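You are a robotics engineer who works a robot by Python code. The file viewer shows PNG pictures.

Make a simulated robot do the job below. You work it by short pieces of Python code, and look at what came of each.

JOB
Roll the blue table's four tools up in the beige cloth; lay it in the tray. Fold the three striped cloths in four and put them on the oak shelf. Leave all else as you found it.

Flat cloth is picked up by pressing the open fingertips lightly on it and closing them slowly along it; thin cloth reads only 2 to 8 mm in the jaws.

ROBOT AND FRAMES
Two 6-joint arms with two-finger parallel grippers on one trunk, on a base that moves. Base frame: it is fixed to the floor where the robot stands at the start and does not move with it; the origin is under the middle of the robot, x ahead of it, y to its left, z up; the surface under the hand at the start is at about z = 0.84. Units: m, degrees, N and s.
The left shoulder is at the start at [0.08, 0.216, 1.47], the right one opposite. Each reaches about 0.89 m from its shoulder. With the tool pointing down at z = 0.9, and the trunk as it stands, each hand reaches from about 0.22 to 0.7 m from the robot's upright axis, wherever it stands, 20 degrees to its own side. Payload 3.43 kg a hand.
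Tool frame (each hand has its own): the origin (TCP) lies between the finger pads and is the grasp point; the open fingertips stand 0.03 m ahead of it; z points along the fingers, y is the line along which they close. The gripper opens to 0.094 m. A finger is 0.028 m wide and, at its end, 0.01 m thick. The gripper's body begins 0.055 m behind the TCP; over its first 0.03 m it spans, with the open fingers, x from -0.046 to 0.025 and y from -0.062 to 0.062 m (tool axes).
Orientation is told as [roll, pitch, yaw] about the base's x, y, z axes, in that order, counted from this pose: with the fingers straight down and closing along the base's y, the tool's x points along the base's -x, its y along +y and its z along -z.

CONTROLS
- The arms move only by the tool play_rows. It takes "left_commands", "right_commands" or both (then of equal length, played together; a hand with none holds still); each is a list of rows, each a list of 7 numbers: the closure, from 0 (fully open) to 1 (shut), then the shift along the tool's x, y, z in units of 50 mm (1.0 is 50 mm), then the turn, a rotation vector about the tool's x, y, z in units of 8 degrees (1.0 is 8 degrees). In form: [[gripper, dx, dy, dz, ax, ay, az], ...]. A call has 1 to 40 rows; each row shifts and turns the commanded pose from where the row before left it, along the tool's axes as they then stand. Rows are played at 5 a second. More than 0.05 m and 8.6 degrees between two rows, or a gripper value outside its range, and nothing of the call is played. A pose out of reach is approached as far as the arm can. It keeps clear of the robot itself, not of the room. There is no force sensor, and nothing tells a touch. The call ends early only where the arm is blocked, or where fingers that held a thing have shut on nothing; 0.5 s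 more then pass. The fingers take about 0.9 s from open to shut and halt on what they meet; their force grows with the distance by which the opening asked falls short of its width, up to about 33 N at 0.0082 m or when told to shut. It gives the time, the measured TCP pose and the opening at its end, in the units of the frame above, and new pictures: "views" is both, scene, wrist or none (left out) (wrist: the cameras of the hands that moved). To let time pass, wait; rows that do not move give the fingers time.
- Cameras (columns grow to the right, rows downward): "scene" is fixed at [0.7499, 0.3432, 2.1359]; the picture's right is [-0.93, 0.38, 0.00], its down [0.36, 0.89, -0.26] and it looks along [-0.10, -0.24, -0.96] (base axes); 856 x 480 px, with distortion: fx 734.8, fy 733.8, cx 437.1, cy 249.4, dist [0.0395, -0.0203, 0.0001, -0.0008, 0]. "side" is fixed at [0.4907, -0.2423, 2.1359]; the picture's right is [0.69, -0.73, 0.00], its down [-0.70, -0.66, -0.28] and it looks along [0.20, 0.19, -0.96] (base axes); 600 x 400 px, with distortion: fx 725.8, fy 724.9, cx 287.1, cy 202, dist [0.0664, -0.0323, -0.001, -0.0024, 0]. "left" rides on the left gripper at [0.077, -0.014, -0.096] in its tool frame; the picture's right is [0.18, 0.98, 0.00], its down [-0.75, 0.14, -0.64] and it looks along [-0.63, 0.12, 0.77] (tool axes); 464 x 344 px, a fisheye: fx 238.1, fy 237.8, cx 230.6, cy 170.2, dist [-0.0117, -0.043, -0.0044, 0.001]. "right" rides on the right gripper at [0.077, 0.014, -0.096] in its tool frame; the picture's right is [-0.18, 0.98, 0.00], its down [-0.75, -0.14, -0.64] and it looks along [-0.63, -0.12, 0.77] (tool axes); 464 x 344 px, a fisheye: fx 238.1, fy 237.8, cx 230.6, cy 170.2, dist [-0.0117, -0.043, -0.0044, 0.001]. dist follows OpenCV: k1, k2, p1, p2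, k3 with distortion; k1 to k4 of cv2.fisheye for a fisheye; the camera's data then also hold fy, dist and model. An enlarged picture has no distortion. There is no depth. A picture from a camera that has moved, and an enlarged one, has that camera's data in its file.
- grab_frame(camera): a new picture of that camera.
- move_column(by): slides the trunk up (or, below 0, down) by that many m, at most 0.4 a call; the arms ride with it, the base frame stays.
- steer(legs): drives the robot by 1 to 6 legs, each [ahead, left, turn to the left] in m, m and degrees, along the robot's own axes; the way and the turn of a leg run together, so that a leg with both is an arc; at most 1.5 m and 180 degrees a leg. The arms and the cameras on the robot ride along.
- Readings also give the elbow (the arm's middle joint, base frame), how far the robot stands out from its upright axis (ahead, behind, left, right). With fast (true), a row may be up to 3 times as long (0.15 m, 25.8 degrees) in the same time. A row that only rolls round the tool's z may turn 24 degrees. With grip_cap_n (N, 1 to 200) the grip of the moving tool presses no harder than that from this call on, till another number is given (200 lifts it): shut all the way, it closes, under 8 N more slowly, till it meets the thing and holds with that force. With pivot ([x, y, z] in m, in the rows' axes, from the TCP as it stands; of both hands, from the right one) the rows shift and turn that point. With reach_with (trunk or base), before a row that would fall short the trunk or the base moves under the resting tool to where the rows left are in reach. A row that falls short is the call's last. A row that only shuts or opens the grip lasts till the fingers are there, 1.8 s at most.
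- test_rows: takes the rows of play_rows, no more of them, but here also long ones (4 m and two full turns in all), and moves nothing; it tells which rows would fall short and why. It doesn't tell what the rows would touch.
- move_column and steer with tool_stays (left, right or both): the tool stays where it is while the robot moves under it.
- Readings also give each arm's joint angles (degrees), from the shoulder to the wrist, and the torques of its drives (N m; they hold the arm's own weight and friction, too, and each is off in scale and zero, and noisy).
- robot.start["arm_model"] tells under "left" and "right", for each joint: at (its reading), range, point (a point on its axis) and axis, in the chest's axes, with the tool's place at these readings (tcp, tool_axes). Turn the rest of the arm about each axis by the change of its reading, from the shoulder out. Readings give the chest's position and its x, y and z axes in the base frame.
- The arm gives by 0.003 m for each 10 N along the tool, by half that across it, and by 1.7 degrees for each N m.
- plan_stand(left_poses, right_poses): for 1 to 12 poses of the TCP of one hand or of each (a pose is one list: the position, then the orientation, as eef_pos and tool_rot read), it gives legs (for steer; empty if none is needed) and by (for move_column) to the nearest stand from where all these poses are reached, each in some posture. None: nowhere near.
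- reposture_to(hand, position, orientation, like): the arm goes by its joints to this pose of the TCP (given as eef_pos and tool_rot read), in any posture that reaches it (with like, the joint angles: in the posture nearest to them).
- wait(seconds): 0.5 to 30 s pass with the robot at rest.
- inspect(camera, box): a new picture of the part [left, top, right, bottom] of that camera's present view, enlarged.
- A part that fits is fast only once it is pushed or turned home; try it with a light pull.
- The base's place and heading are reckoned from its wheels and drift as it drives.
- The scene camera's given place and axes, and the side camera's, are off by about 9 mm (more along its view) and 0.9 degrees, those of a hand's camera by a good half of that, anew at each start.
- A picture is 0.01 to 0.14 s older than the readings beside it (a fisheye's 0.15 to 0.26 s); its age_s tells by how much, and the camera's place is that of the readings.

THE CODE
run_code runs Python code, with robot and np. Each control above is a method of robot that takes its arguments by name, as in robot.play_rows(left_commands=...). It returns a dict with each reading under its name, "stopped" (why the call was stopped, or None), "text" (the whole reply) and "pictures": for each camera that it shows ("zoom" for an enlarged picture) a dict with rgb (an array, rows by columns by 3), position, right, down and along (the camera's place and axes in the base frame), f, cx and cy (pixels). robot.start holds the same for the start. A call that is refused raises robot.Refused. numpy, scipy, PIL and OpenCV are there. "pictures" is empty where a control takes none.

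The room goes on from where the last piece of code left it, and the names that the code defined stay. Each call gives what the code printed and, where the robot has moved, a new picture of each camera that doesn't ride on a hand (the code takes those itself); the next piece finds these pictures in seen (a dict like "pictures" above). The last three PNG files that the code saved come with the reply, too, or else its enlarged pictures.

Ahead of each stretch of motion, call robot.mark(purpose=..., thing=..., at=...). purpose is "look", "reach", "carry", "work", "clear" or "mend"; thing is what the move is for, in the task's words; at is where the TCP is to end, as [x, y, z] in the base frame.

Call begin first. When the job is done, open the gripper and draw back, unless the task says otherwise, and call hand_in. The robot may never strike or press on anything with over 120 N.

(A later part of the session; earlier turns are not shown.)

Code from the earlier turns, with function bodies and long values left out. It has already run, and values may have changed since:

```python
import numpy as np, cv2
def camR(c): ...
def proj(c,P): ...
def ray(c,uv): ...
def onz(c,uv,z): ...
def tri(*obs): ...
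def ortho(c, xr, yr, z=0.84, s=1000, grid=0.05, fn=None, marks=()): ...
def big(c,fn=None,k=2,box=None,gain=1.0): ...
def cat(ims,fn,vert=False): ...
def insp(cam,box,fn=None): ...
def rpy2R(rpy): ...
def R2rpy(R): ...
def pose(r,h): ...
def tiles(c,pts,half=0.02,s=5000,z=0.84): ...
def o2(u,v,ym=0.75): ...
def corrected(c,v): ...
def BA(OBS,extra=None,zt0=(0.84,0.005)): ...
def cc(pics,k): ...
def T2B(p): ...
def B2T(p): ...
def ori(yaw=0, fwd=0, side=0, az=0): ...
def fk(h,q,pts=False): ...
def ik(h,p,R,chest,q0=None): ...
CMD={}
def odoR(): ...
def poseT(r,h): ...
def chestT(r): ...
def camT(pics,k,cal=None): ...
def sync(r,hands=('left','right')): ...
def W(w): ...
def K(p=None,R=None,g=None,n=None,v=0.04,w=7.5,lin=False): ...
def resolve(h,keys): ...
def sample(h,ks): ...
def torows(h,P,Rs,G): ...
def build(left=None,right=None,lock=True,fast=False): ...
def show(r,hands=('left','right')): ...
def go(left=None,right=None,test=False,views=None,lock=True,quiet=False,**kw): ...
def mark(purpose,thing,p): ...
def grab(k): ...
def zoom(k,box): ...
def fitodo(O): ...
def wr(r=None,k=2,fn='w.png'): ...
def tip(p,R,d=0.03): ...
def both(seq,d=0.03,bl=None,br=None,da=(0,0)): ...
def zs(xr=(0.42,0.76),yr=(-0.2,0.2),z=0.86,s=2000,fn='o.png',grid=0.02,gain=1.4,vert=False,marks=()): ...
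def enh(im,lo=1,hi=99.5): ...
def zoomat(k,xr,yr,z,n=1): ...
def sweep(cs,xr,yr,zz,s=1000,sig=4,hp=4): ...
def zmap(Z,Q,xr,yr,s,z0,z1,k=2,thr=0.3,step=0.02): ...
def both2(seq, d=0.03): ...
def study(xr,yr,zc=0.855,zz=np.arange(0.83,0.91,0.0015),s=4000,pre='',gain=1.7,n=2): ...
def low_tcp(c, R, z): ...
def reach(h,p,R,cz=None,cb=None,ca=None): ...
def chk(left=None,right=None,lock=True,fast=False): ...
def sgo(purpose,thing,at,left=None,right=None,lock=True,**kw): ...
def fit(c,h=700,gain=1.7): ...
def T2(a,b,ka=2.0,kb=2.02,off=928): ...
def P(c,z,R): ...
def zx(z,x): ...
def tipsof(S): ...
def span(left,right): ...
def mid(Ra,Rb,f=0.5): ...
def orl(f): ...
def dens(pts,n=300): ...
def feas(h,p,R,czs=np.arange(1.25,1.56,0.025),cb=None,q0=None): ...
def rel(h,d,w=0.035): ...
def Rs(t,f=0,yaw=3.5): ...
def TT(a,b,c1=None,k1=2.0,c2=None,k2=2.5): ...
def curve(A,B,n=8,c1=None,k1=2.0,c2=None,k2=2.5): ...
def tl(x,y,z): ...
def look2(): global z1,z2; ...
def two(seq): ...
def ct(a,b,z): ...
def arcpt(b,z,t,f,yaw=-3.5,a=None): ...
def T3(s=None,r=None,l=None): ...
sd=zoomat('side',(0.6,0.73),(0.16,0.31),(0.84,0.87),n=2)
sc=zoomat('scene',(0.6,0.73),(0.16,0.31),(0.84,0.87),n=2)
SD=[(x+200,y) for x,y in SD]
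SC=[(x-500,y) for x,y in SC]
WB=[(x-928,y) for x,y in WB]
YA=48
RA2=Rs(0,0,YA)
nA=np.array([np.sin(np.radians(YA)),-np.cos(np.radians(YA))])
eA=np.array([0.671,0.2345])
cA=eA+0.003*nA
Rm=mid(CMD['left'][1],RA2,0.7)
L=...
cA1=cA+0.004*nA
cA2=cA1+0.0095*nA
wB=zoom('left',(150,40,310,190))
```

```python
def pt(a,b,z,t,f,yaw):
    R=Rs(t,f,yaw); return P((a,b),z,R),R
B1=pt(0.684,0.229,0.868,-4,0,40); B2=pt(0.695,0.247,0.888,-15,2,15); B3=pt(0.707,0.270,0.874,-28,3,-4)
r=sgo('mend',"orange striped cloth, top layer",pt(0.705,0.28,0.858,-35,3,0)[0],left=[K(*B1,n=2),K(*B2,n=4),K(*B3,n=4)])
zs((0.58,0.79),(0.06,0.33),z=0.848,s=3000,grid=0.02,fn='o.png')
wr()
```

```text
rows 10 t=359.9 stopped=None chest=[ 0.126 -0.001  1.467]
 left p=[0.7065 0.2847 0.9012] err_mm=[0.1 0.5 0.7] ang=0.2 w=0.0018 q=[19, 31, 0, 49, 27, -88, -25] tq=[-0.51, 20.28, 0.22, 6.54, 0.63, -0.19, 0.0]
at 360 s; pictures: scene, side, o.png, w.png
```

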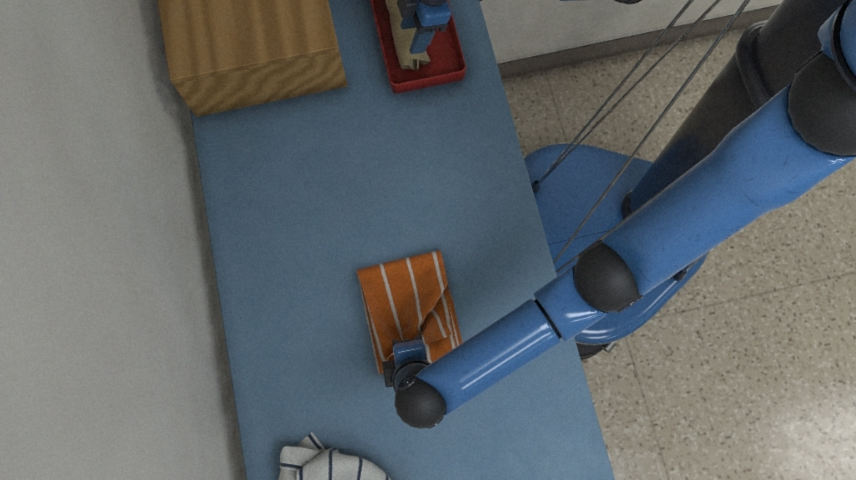

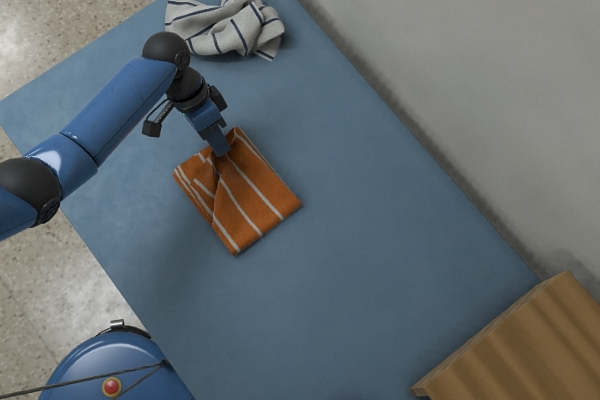

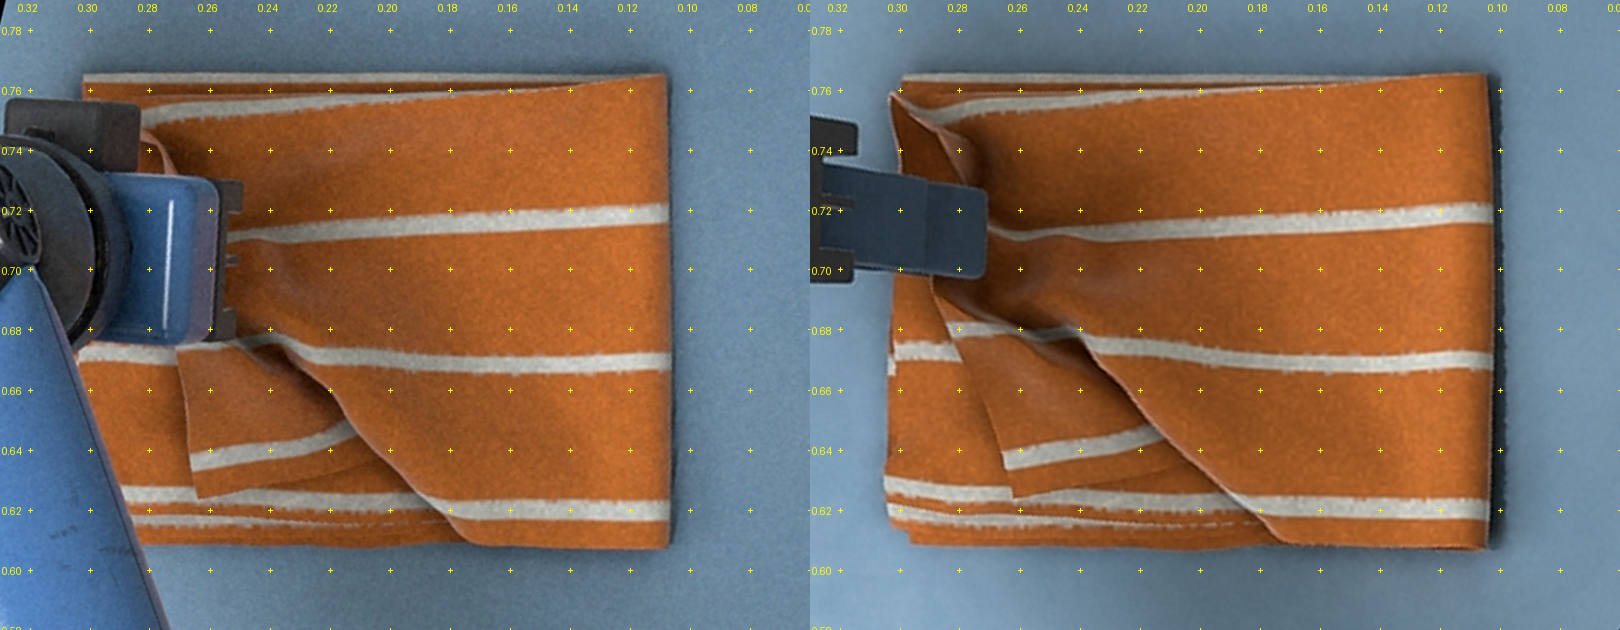

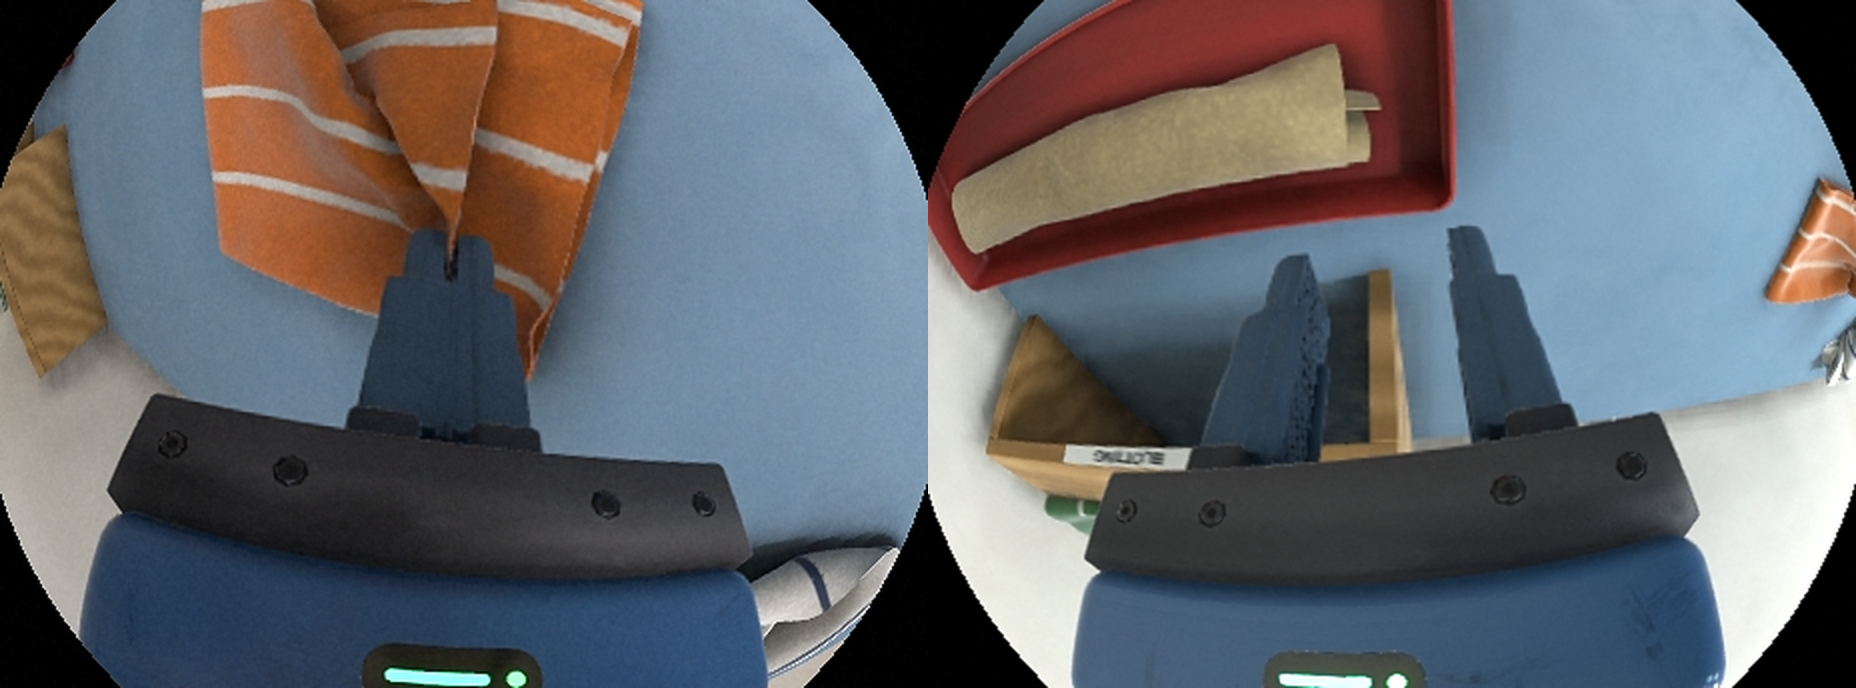

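```python
B4=pt(0.703,0.284,0.862,-40,3,-16)
feas('left',*B4)
r=sgo('mend',"orange striped cloth, top layer",B4[0],left=[K(*B4,n=4)])
zs((0.58,0.79),(0.06,0.33),z=0.848,s=3000,grid=0.02,fn='o.png')
wr()
```

```text
left [0.707 0.303 0.885] (np.float64(1.35), np.float64(1.4))
rows 4 left hand would fall short: row 3, 4 (row 3: the arm is stretched; short by 0.004 m and 2.0 degrees; the last pose is in reach with the trunk moved by -0.15 m; with reach_with the robot looks for a place from which the rows are in reach)
Traceback (most recent call last):
  File "code165", line 3, in <module>
    r=sgo('mend',"orange striped cloth, top layer",B4[0],left=[K(*B4,n=4)])
  File "code72", line 10, in sgo
    if not chk(left,right,lock,kw.get('fast',False)): raise RuntimeError('not played')
                                                      ^^^^^^^^^^^^^^^^^^^^^^^^^^^^^^^^
RuntimeError: not played
at 360 s; pictures: scene, side
```

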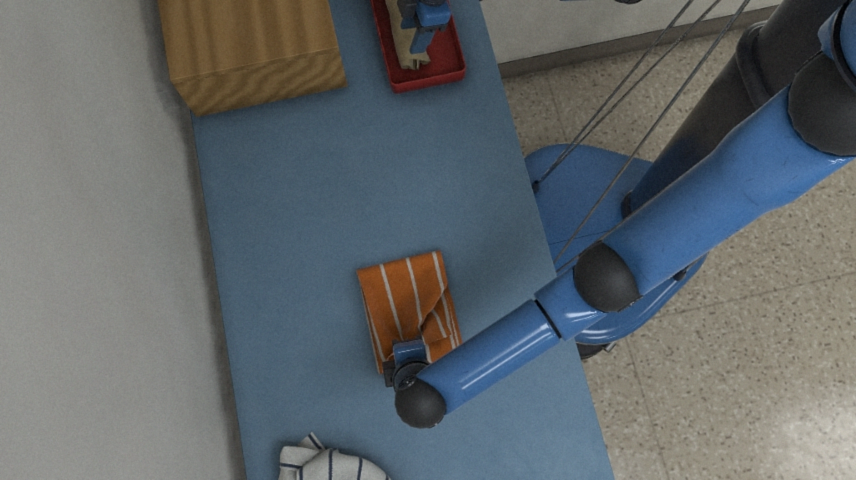

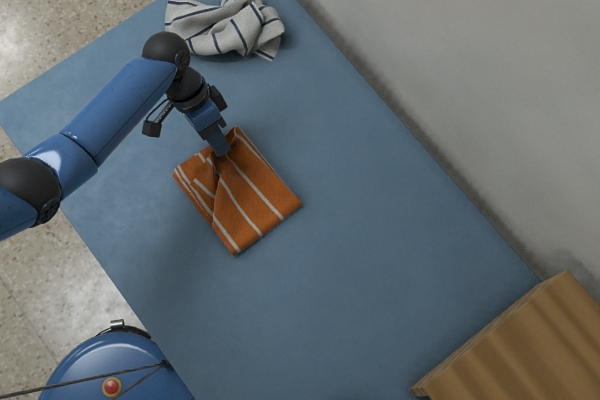

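```python
for t,f,yw in ((-30,3,-12),(-28,3,-16),(-25,3,-20),(-34,4,-8),(-22,2,-20)):
    print(t,f,yw,end=' '); feas('left',*pt(0.702,0.284,0.862,t,f,yw),czs=np.arange(1.40,1.52,0.005))
```

```text
-30 3 -12 left [0.704 0.299 0.888] (np.float64(1.4), np.float64(1.48))
-28 3 -16 left [0.704 0.298 0.888] (np.float64(1.4), np.float64(1.48))
-25 3 -20 left [0.705 0.296 0.889] (np.float64(1.4), np.float64(1.485))
-34 4 -8 left [0.702 0.301 0.887] (np.float64(1.4), np.float64(1.475))
-22 2 -20 left [0.705 0.295 0.89 ] (np.float64(1.4), np.float64(1.495))
at 360 s; pictures: none, as the robot has not moved
```

```python
B4=pt(0.702,0.284,0.862,-28,3,-16)
r=sgo('mend',"orange striped cloth, top layer",B4[0],left=[K(*B4,n=3)])
zs((0.58,0.79),(0.06,0.33),z=0.848,s=3000,grid=0.02,fn='o.png')
wr()
```

```text
rows 3 t=361.0 stopped=None chest=[ 0.127 -0.001  1.467]
 left p=[0.7047 0.2986 0.8896] err_mm=[0.3 0.6 1.1] ang=0.2 w=0.0018 q=[19, 38, 0, 33, 24, -86, -39] tq=[-0.4, 22.17, 0.08, 6.52, 0.45, -0.26, -0.05]
at 361 s; pictures: scene, side, o.png, w.png
```

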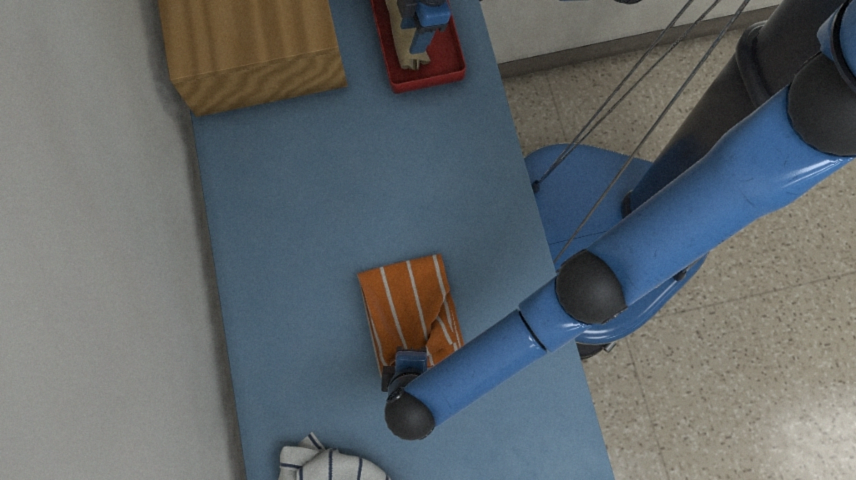

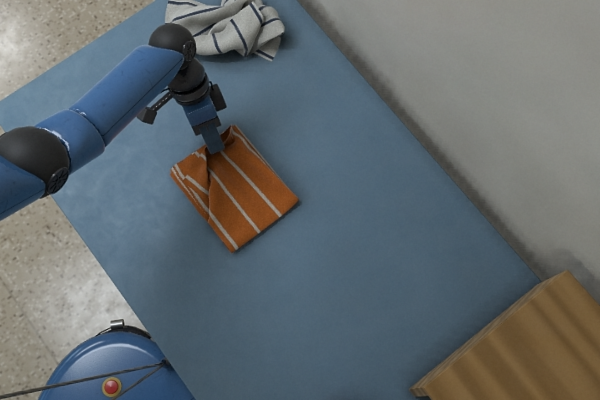

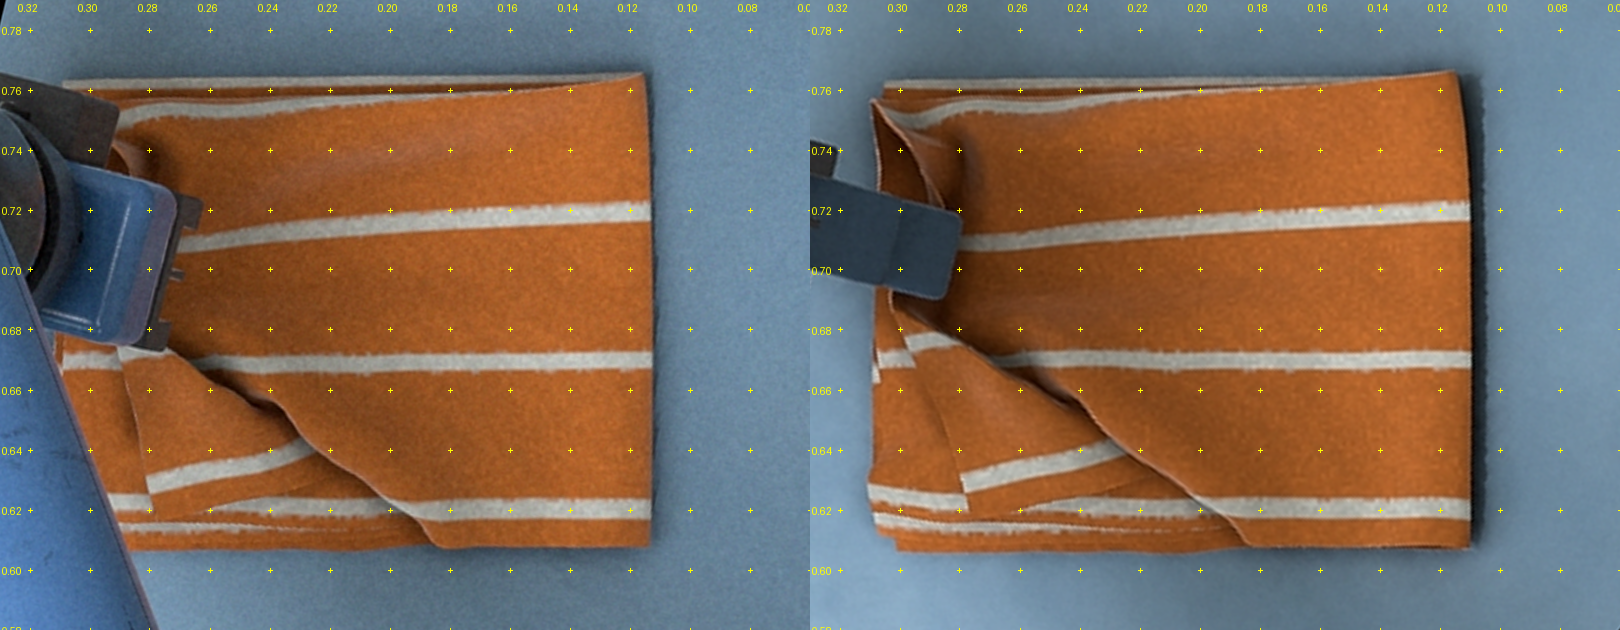

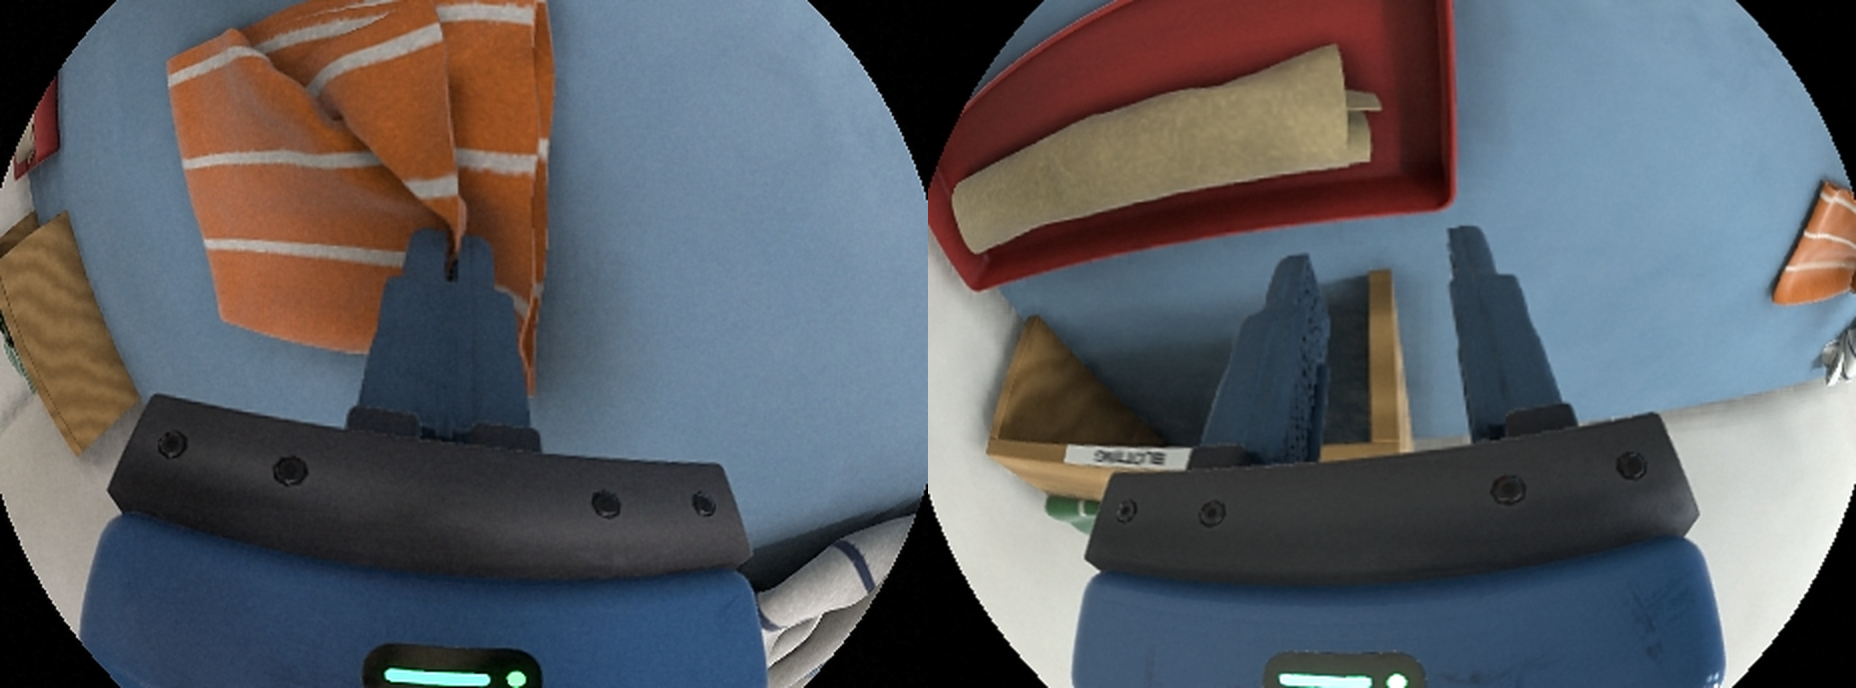

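```python
czs=np.arange(1.25,1.56,0.01)
for t,f in ((7,0),(14,0),(7,3),(7,8)):
    print(t,f,end=' '); feas('right',*pt(0.686,0.125,0.843,t,f,0),czs=czs)
for a,b,z,t,f,yw in ((0.686,0.15,0.92,18,0,0),(0.69,0.16,1.04,35,0,-10),(0.76,0.0,1.19,55,0,-45),(0.86,-0.28,1.215,64,0,-85),(1.0,-0.355,1.20,66,0,-90),(0.94,-0.355,1.13,62,0,-90),(0.82,-0.355,1.003,54,0,-90),(0.725,-0.355,1.003,54,0,-90)):
    print(t,f,yw,end=' '); feas('right',*pt(a,b,z,t,f,yw),czs=czs)
c=grab('side'); zz_=zoomat('side',(0.74,1.0),(0.34,0.62),(0.84,0.9),n=2); fit(zz_,792,1.3).save('z.png')
```

```text
7 0 right [0.686 0.121 0.873] (np.float64(1.25), np.float64(1.44))
14 0 right [0.686 0.118 0.872] (np.float64(1.25), np.float64(1.46))
7 3 right [0.684 0.121 0.873] (np.float64(1.25), np.float64(1.46))
7 8 right [0.682 0.121 0.872] (np.float64(1.25), np.float64(1.48))
18 0 0 right [0.686 0.141 0.949] (np.float64(1.25), np.float64(1.53))
35 0 -10 right [0.687 0.143 1.065] (np.float64(1.25), np.float64(1.56))
55 0 -45 right [ 0.743 -0.017  1.207] (np.float64(1.25), np.float64(1.56))
64 0 -85 right [ 0.833 -0.282  1.228] (np.float64(1.25), np.float64(1.56))
66 0 -90 right [ 0.973 -0.355  1.212] (np.float64(1.25), np.float64(1.56))
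62 0 -90 right [ 0.914 -0.355  1.144] (np.float64(1.25), np.float64(1.56))
54 0 -90 right [ 0.796 -0.355  1.021] (np.float64(1.25), np.float64(1.56))
54 0 -90 right [ 0.701 -0.355  1.021] (np.float64(1.25), np.float64(1.56))
(600, 396) k=2.000
at 361 s; pictures: z.png
```

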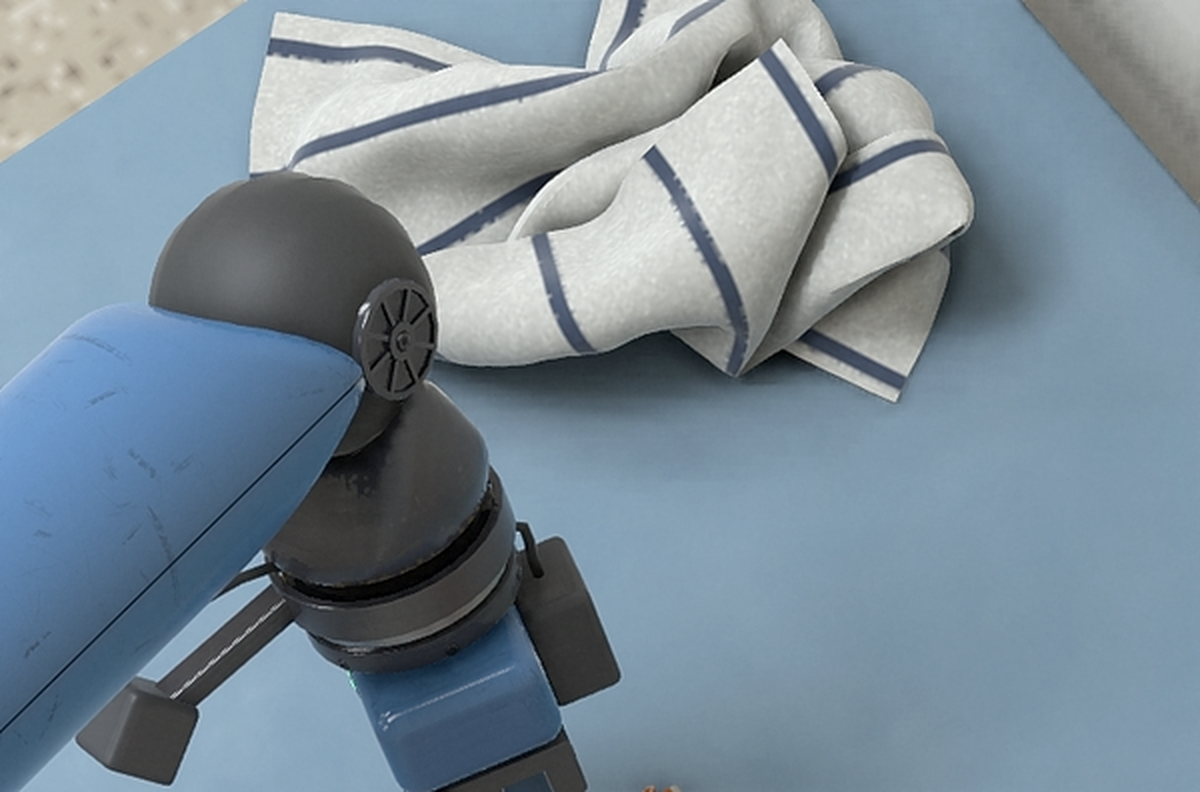

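```python
L=rel('left',(0.003,0.04,0.035),w=0.03)+[K((0.715,0.40,1.04),ori(5,25),n=7)]
RF=Rs(7,0,0)
Rr=[K(n=4),K((0.62,-0.10,1.0),mid(CMD['right'][1],RF,0.5),g=W(0.036),n=5),K((0.675,0.06,0.965),RF,n=5)]
r=sgo('clear','orange striped cloth',(0.715,0.40,1.04),left=L,right=Rr,lock=False)
mark('reach','orange striped cloth, fold',P((0.686,0.125),0.843,RF))
r=robot.move_column(by=-0.05); sync(r); show(r)
zs((0.58,0.79),(0.06,0.33),z=0.846,s=3000,grid=0.02,fn='o.png')
wr()
```

```text
rows 14 t=364.4 stopped=None chest=[ 0.127 -0.001  1.467]
 left p=[0.7144 0.4001 1.0416] err_mm=[-0.6  0.1  1.6] ang=0.3 w=0.0298 q=[24, 19, 0, 94, 10, -90, -17] tq=[0.15, 17.71, -0.18, 7.04, 0.36, 0.17, -0.05]
 right p=[0.6749 0.0604 0.9648] err_mm=[-0.1  0.4 -0.2] ang=0.2 w=0.0356 q=[-28, 30, 0, 66, 6, -93, 29] tq=[1.96, 16.67, 0.36, 7.33, 0.23, -0.07, -0.08]
t=365.6 stopped=None chest=[ 0.126 -0.001  1.418]
 left p=[0.7148 0.4002 0.992 ] err_mm=[0. 0. 0.] ang=0.0 w=0.0298 q=[24, 19, 0, 94, 10, -90, -17] tq=[-0.4, 17.38, 0.42, 7.11, 0.28, 0.32, -0.03]
 right p=[0.6753 0.0604 0.9159] err_mm=[0. 0. 0.] ang=0.0 w=0.0356 q=[-28, 30, 0, 66, 6, -93, 29] tq=[1.56, 16.92, 0.24, 6.98, 0.16, -0.05, -0.06]
at 366 s; pictures: scene, side, o.png, w.png
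```

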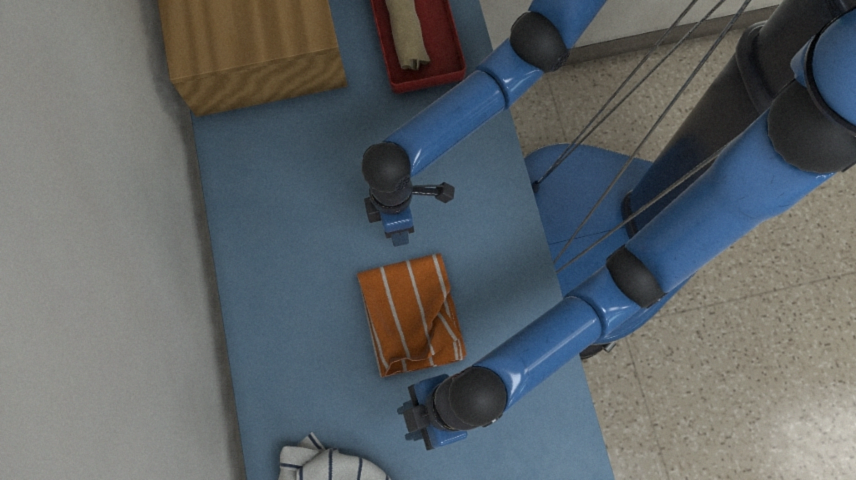

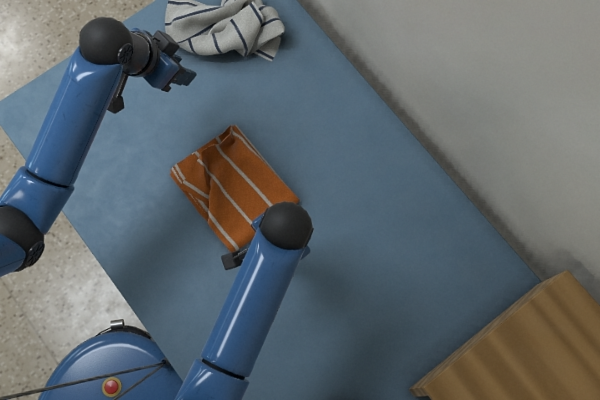

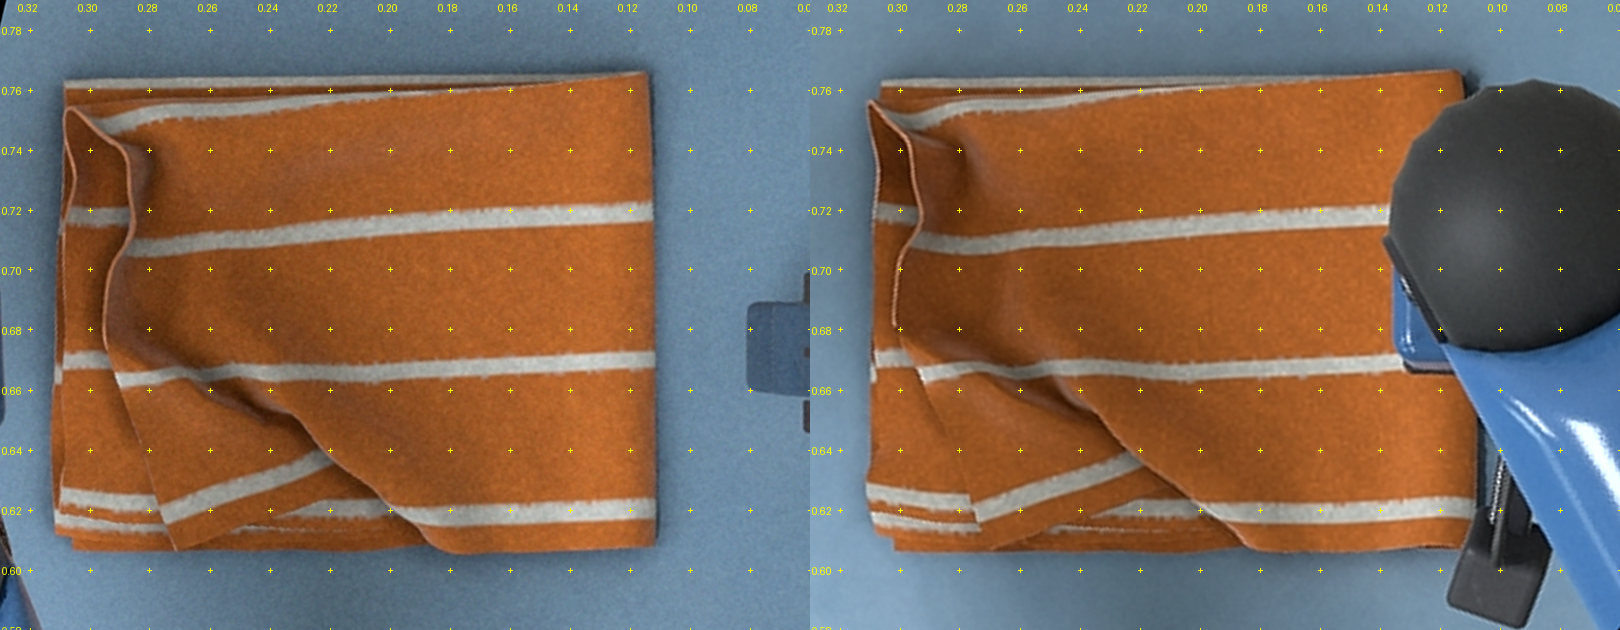

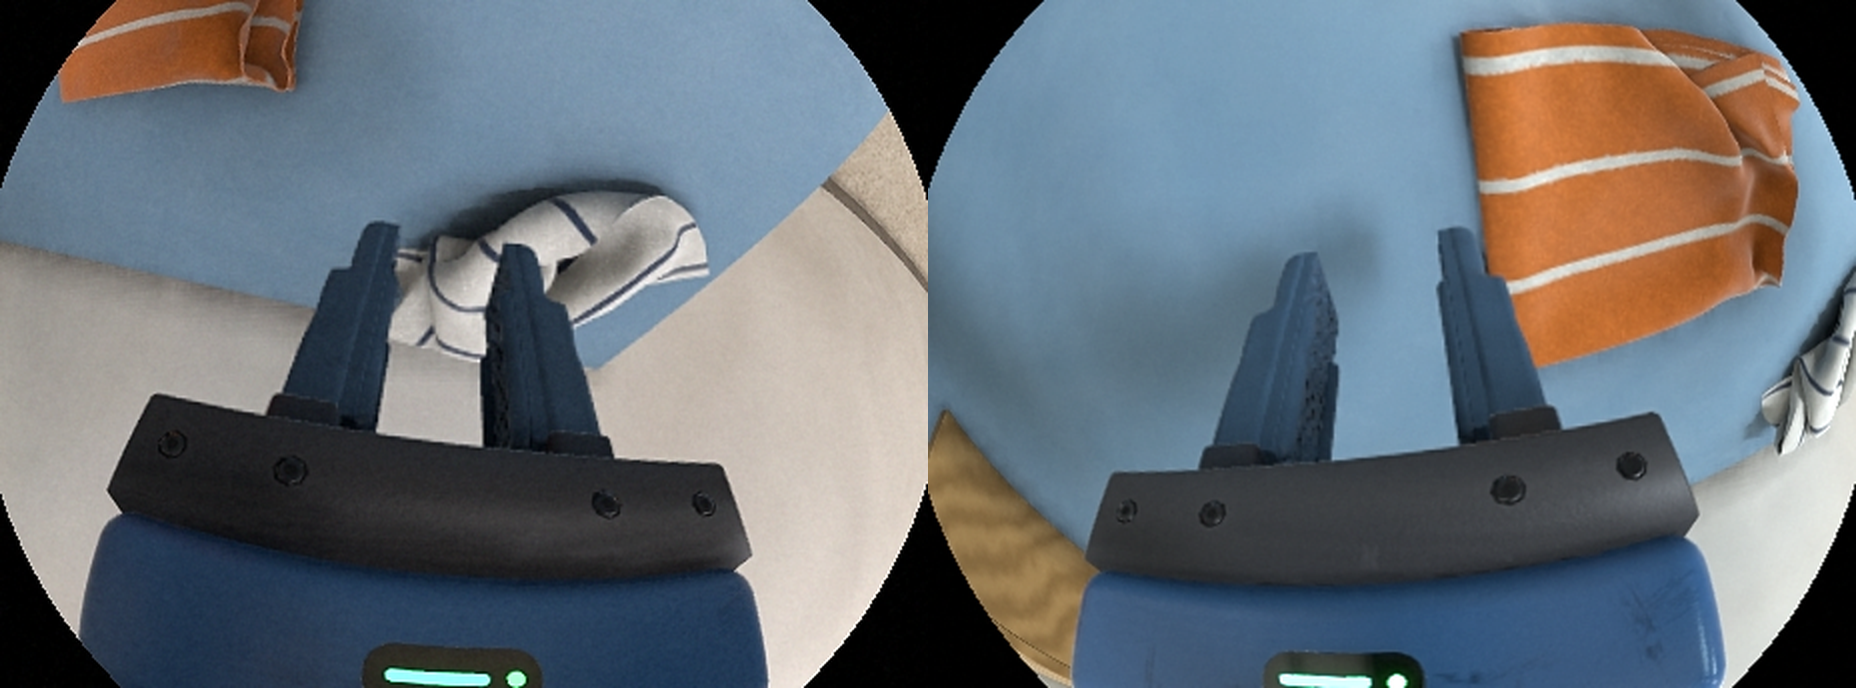

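```python
cF=(0.686,0.121)
Rr=[K(*pt(0.684,0.112,0.872,7,0,0),g=W(0.034),n=3),K(*pt(*cF,0.855,7,0,0),n=2),K(*pt(*cF,0.8418,7,0,0),n=3,lin=True),K(n=1)]
r=sgo('reach','orange striped cloth, fold',pt(0.686,0.135,0.842,13,0,0)[0],right=Rr)
big(grab('right'),k=2,gain=1.3).save('w0.png')
dz=poseT(r,'right')[0][2]-CMD['right'][0][2]; print(dz)
```

```text
rows 9 t=367.6 stopped=None chest=[ 0.125 -0.001  1.418]
 right p=[0.6857 0.1166 0.8731] err_mm=[-0.3 -0.7  1.5] ang=0.2 w=0.0356 q=[-33, 41, 0, 40, 6, -77, 32] tq=[1.25, 17.32, 0.38, 5.37, 0.14, -0.1, -0.06]
0.0015236154507602961
at 368 s; pictures: scene, side, w0.png
```

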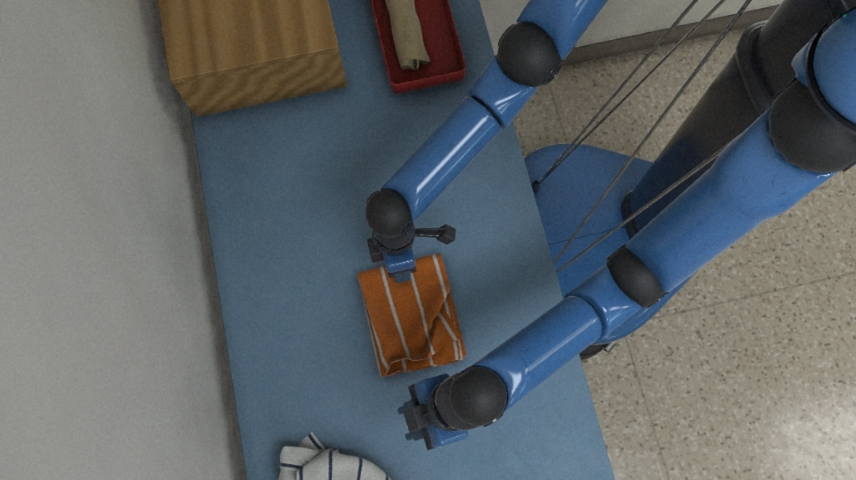

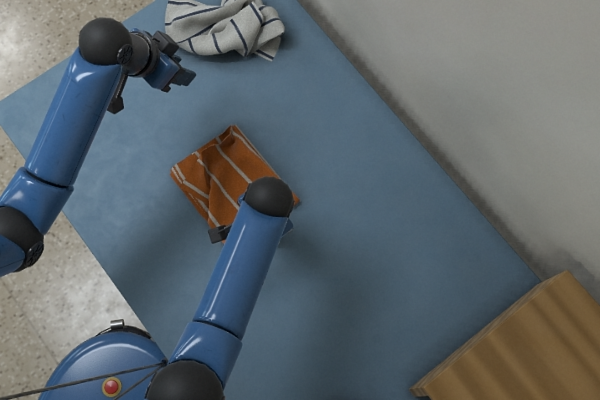

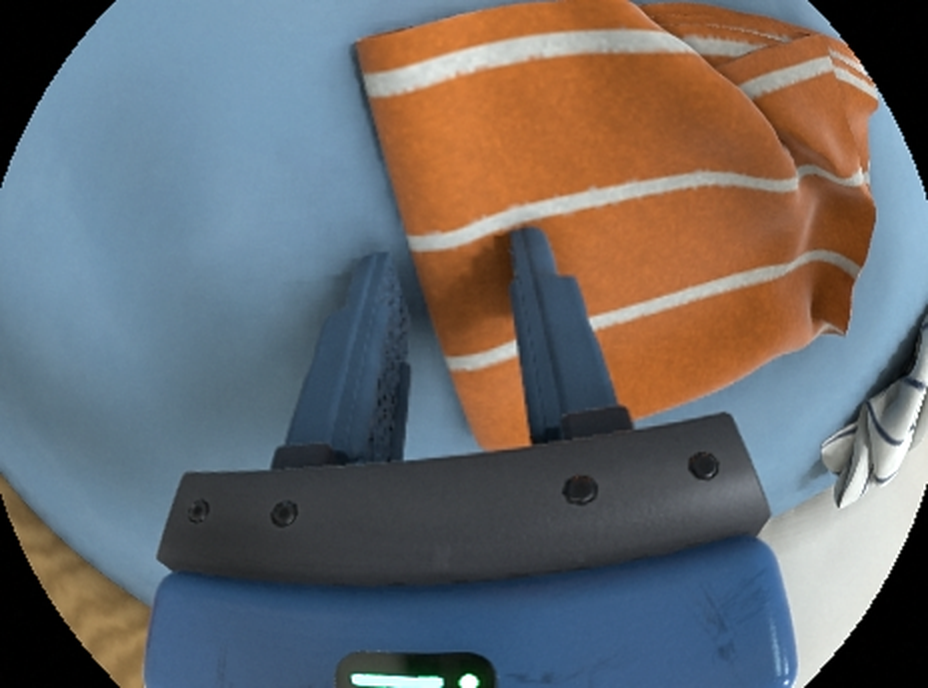

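```python
r=go(right=[K(*pt(0.686,0.135,0.842,13,0,0),g=1,n=8,lin=True),K(n=2)])
wB=zoom('right',(150,40,310,190))
cat([fit(wB,700,1.3),big(grab('right'),k=2,gain=1.3)],'z.png')
zs((0.58,0.79),(0.06,0.33),z=0.846,s=3000,grid=0.02,fn='o.png')
```

```text
rows 10 t=369.6 stopped=None chest=[ 0.126 -0.002  1.418]
 right p=[0.687  0.128  0.8742] err_mm=[ 1.  -0.3  3. ] ang=0.2 w=0.0040 q=[-32, 39, 0, 42, 12, -74, 30] tq=[0.3, 14.7, 0.45, 3.99, 0.27, -0.28, -0.01]
(464, 464) k=1.509
at 370 s; pictures: scene, side, z.png, o.png
```

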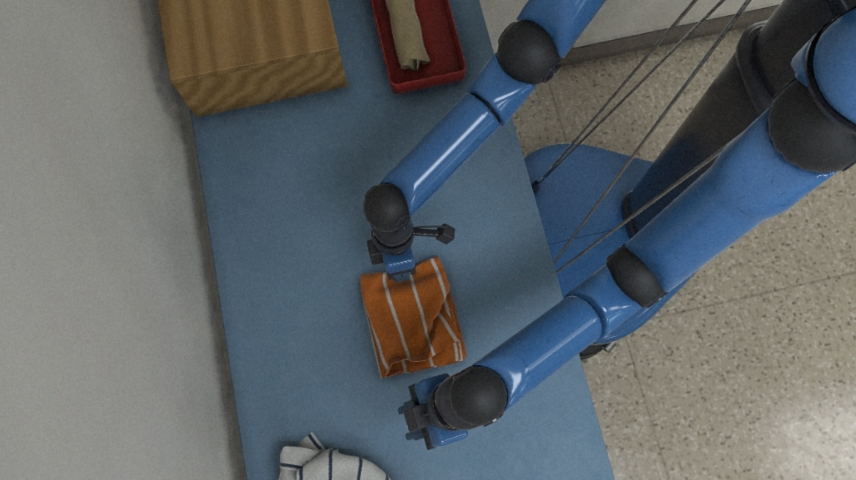

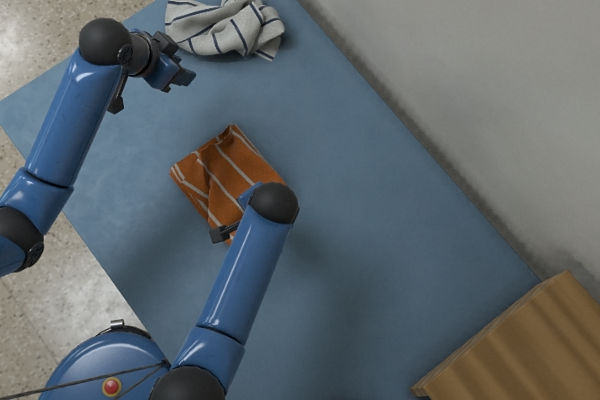

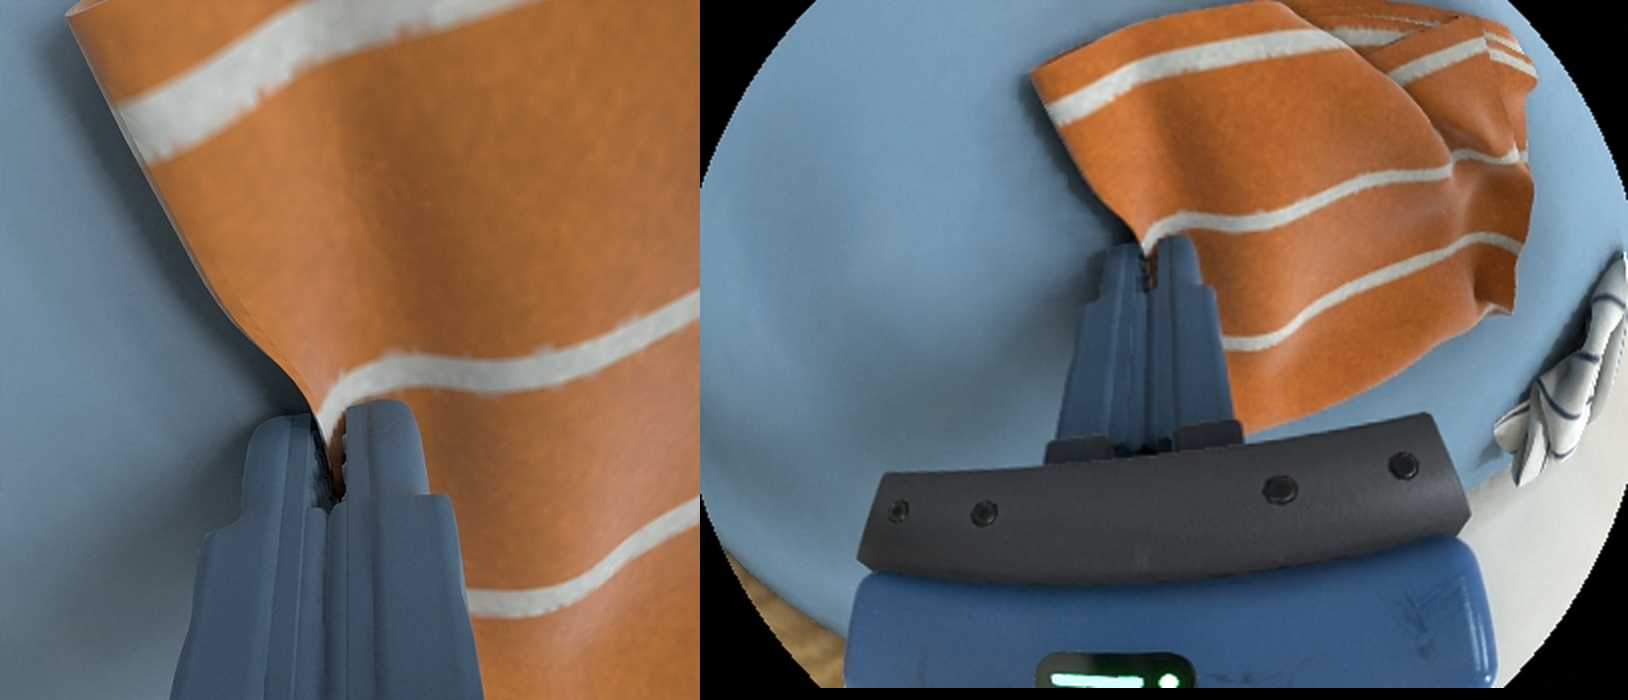

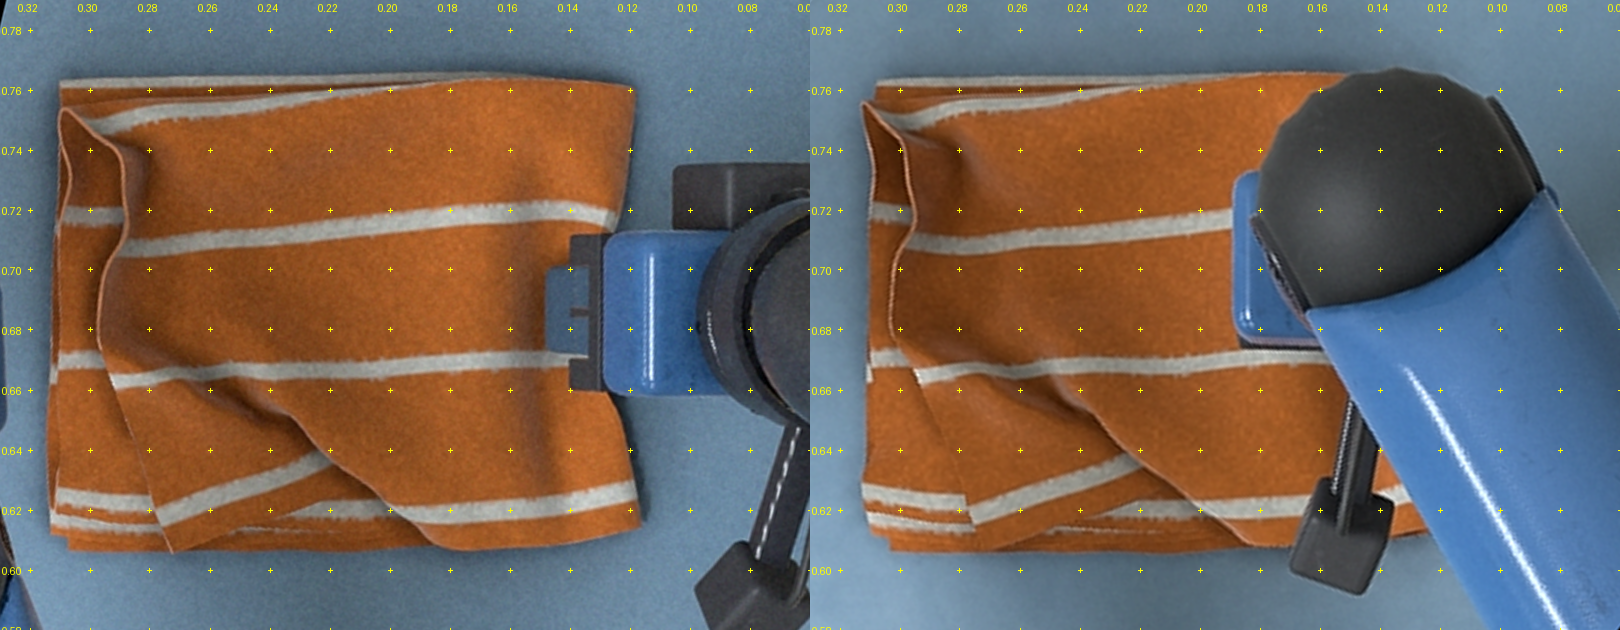

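```python
Rr=[K(*pt(0.686,0.14,0.868,15,0,0),n=2),K(*pt(0.686,0.165,0.93,20,0,0),n=3),K(*pt(0.692,0.20,1.02,30,0,-5),n=4),K(*pt(0.72,0.15,1.11,43,0,-22),n=5)]
r=sgo('carry','orange striped cloth',pt(0.822,-0.355,1.003,54,0,-90)[0],right=Rr)
z1=zoomat('scene',(0.62,0.82),(0.05,0.25),(0.9,1.12)); z2=zoomat('side',(0.62,0.82),(0.05,0.25),(0.9,1.12))
cat([fit(z1,720,1.4).crop((250,0,1050,720)),fit(z2,720,1.4)],'z.png')
wr()
```

```text
rows 14 t=372.9 stopped=None chest=[ 0.127 -0.002  1.418]
 right p=[0.7123 0.1303 1.1303] err_mm=[-0.  -0.7 -1.6] ang=0.4 w=0.0026 q=[-26, 32, 0, 93, 27, -91, 57] tq=[1.02, 18.13, 0.34, 6.88, 0.49, 0.64, -0.05]
(856, 479) k=1.503
(600, 396) k=1.818
at 375 s; pictures: scene, side, z.png, w.png
```

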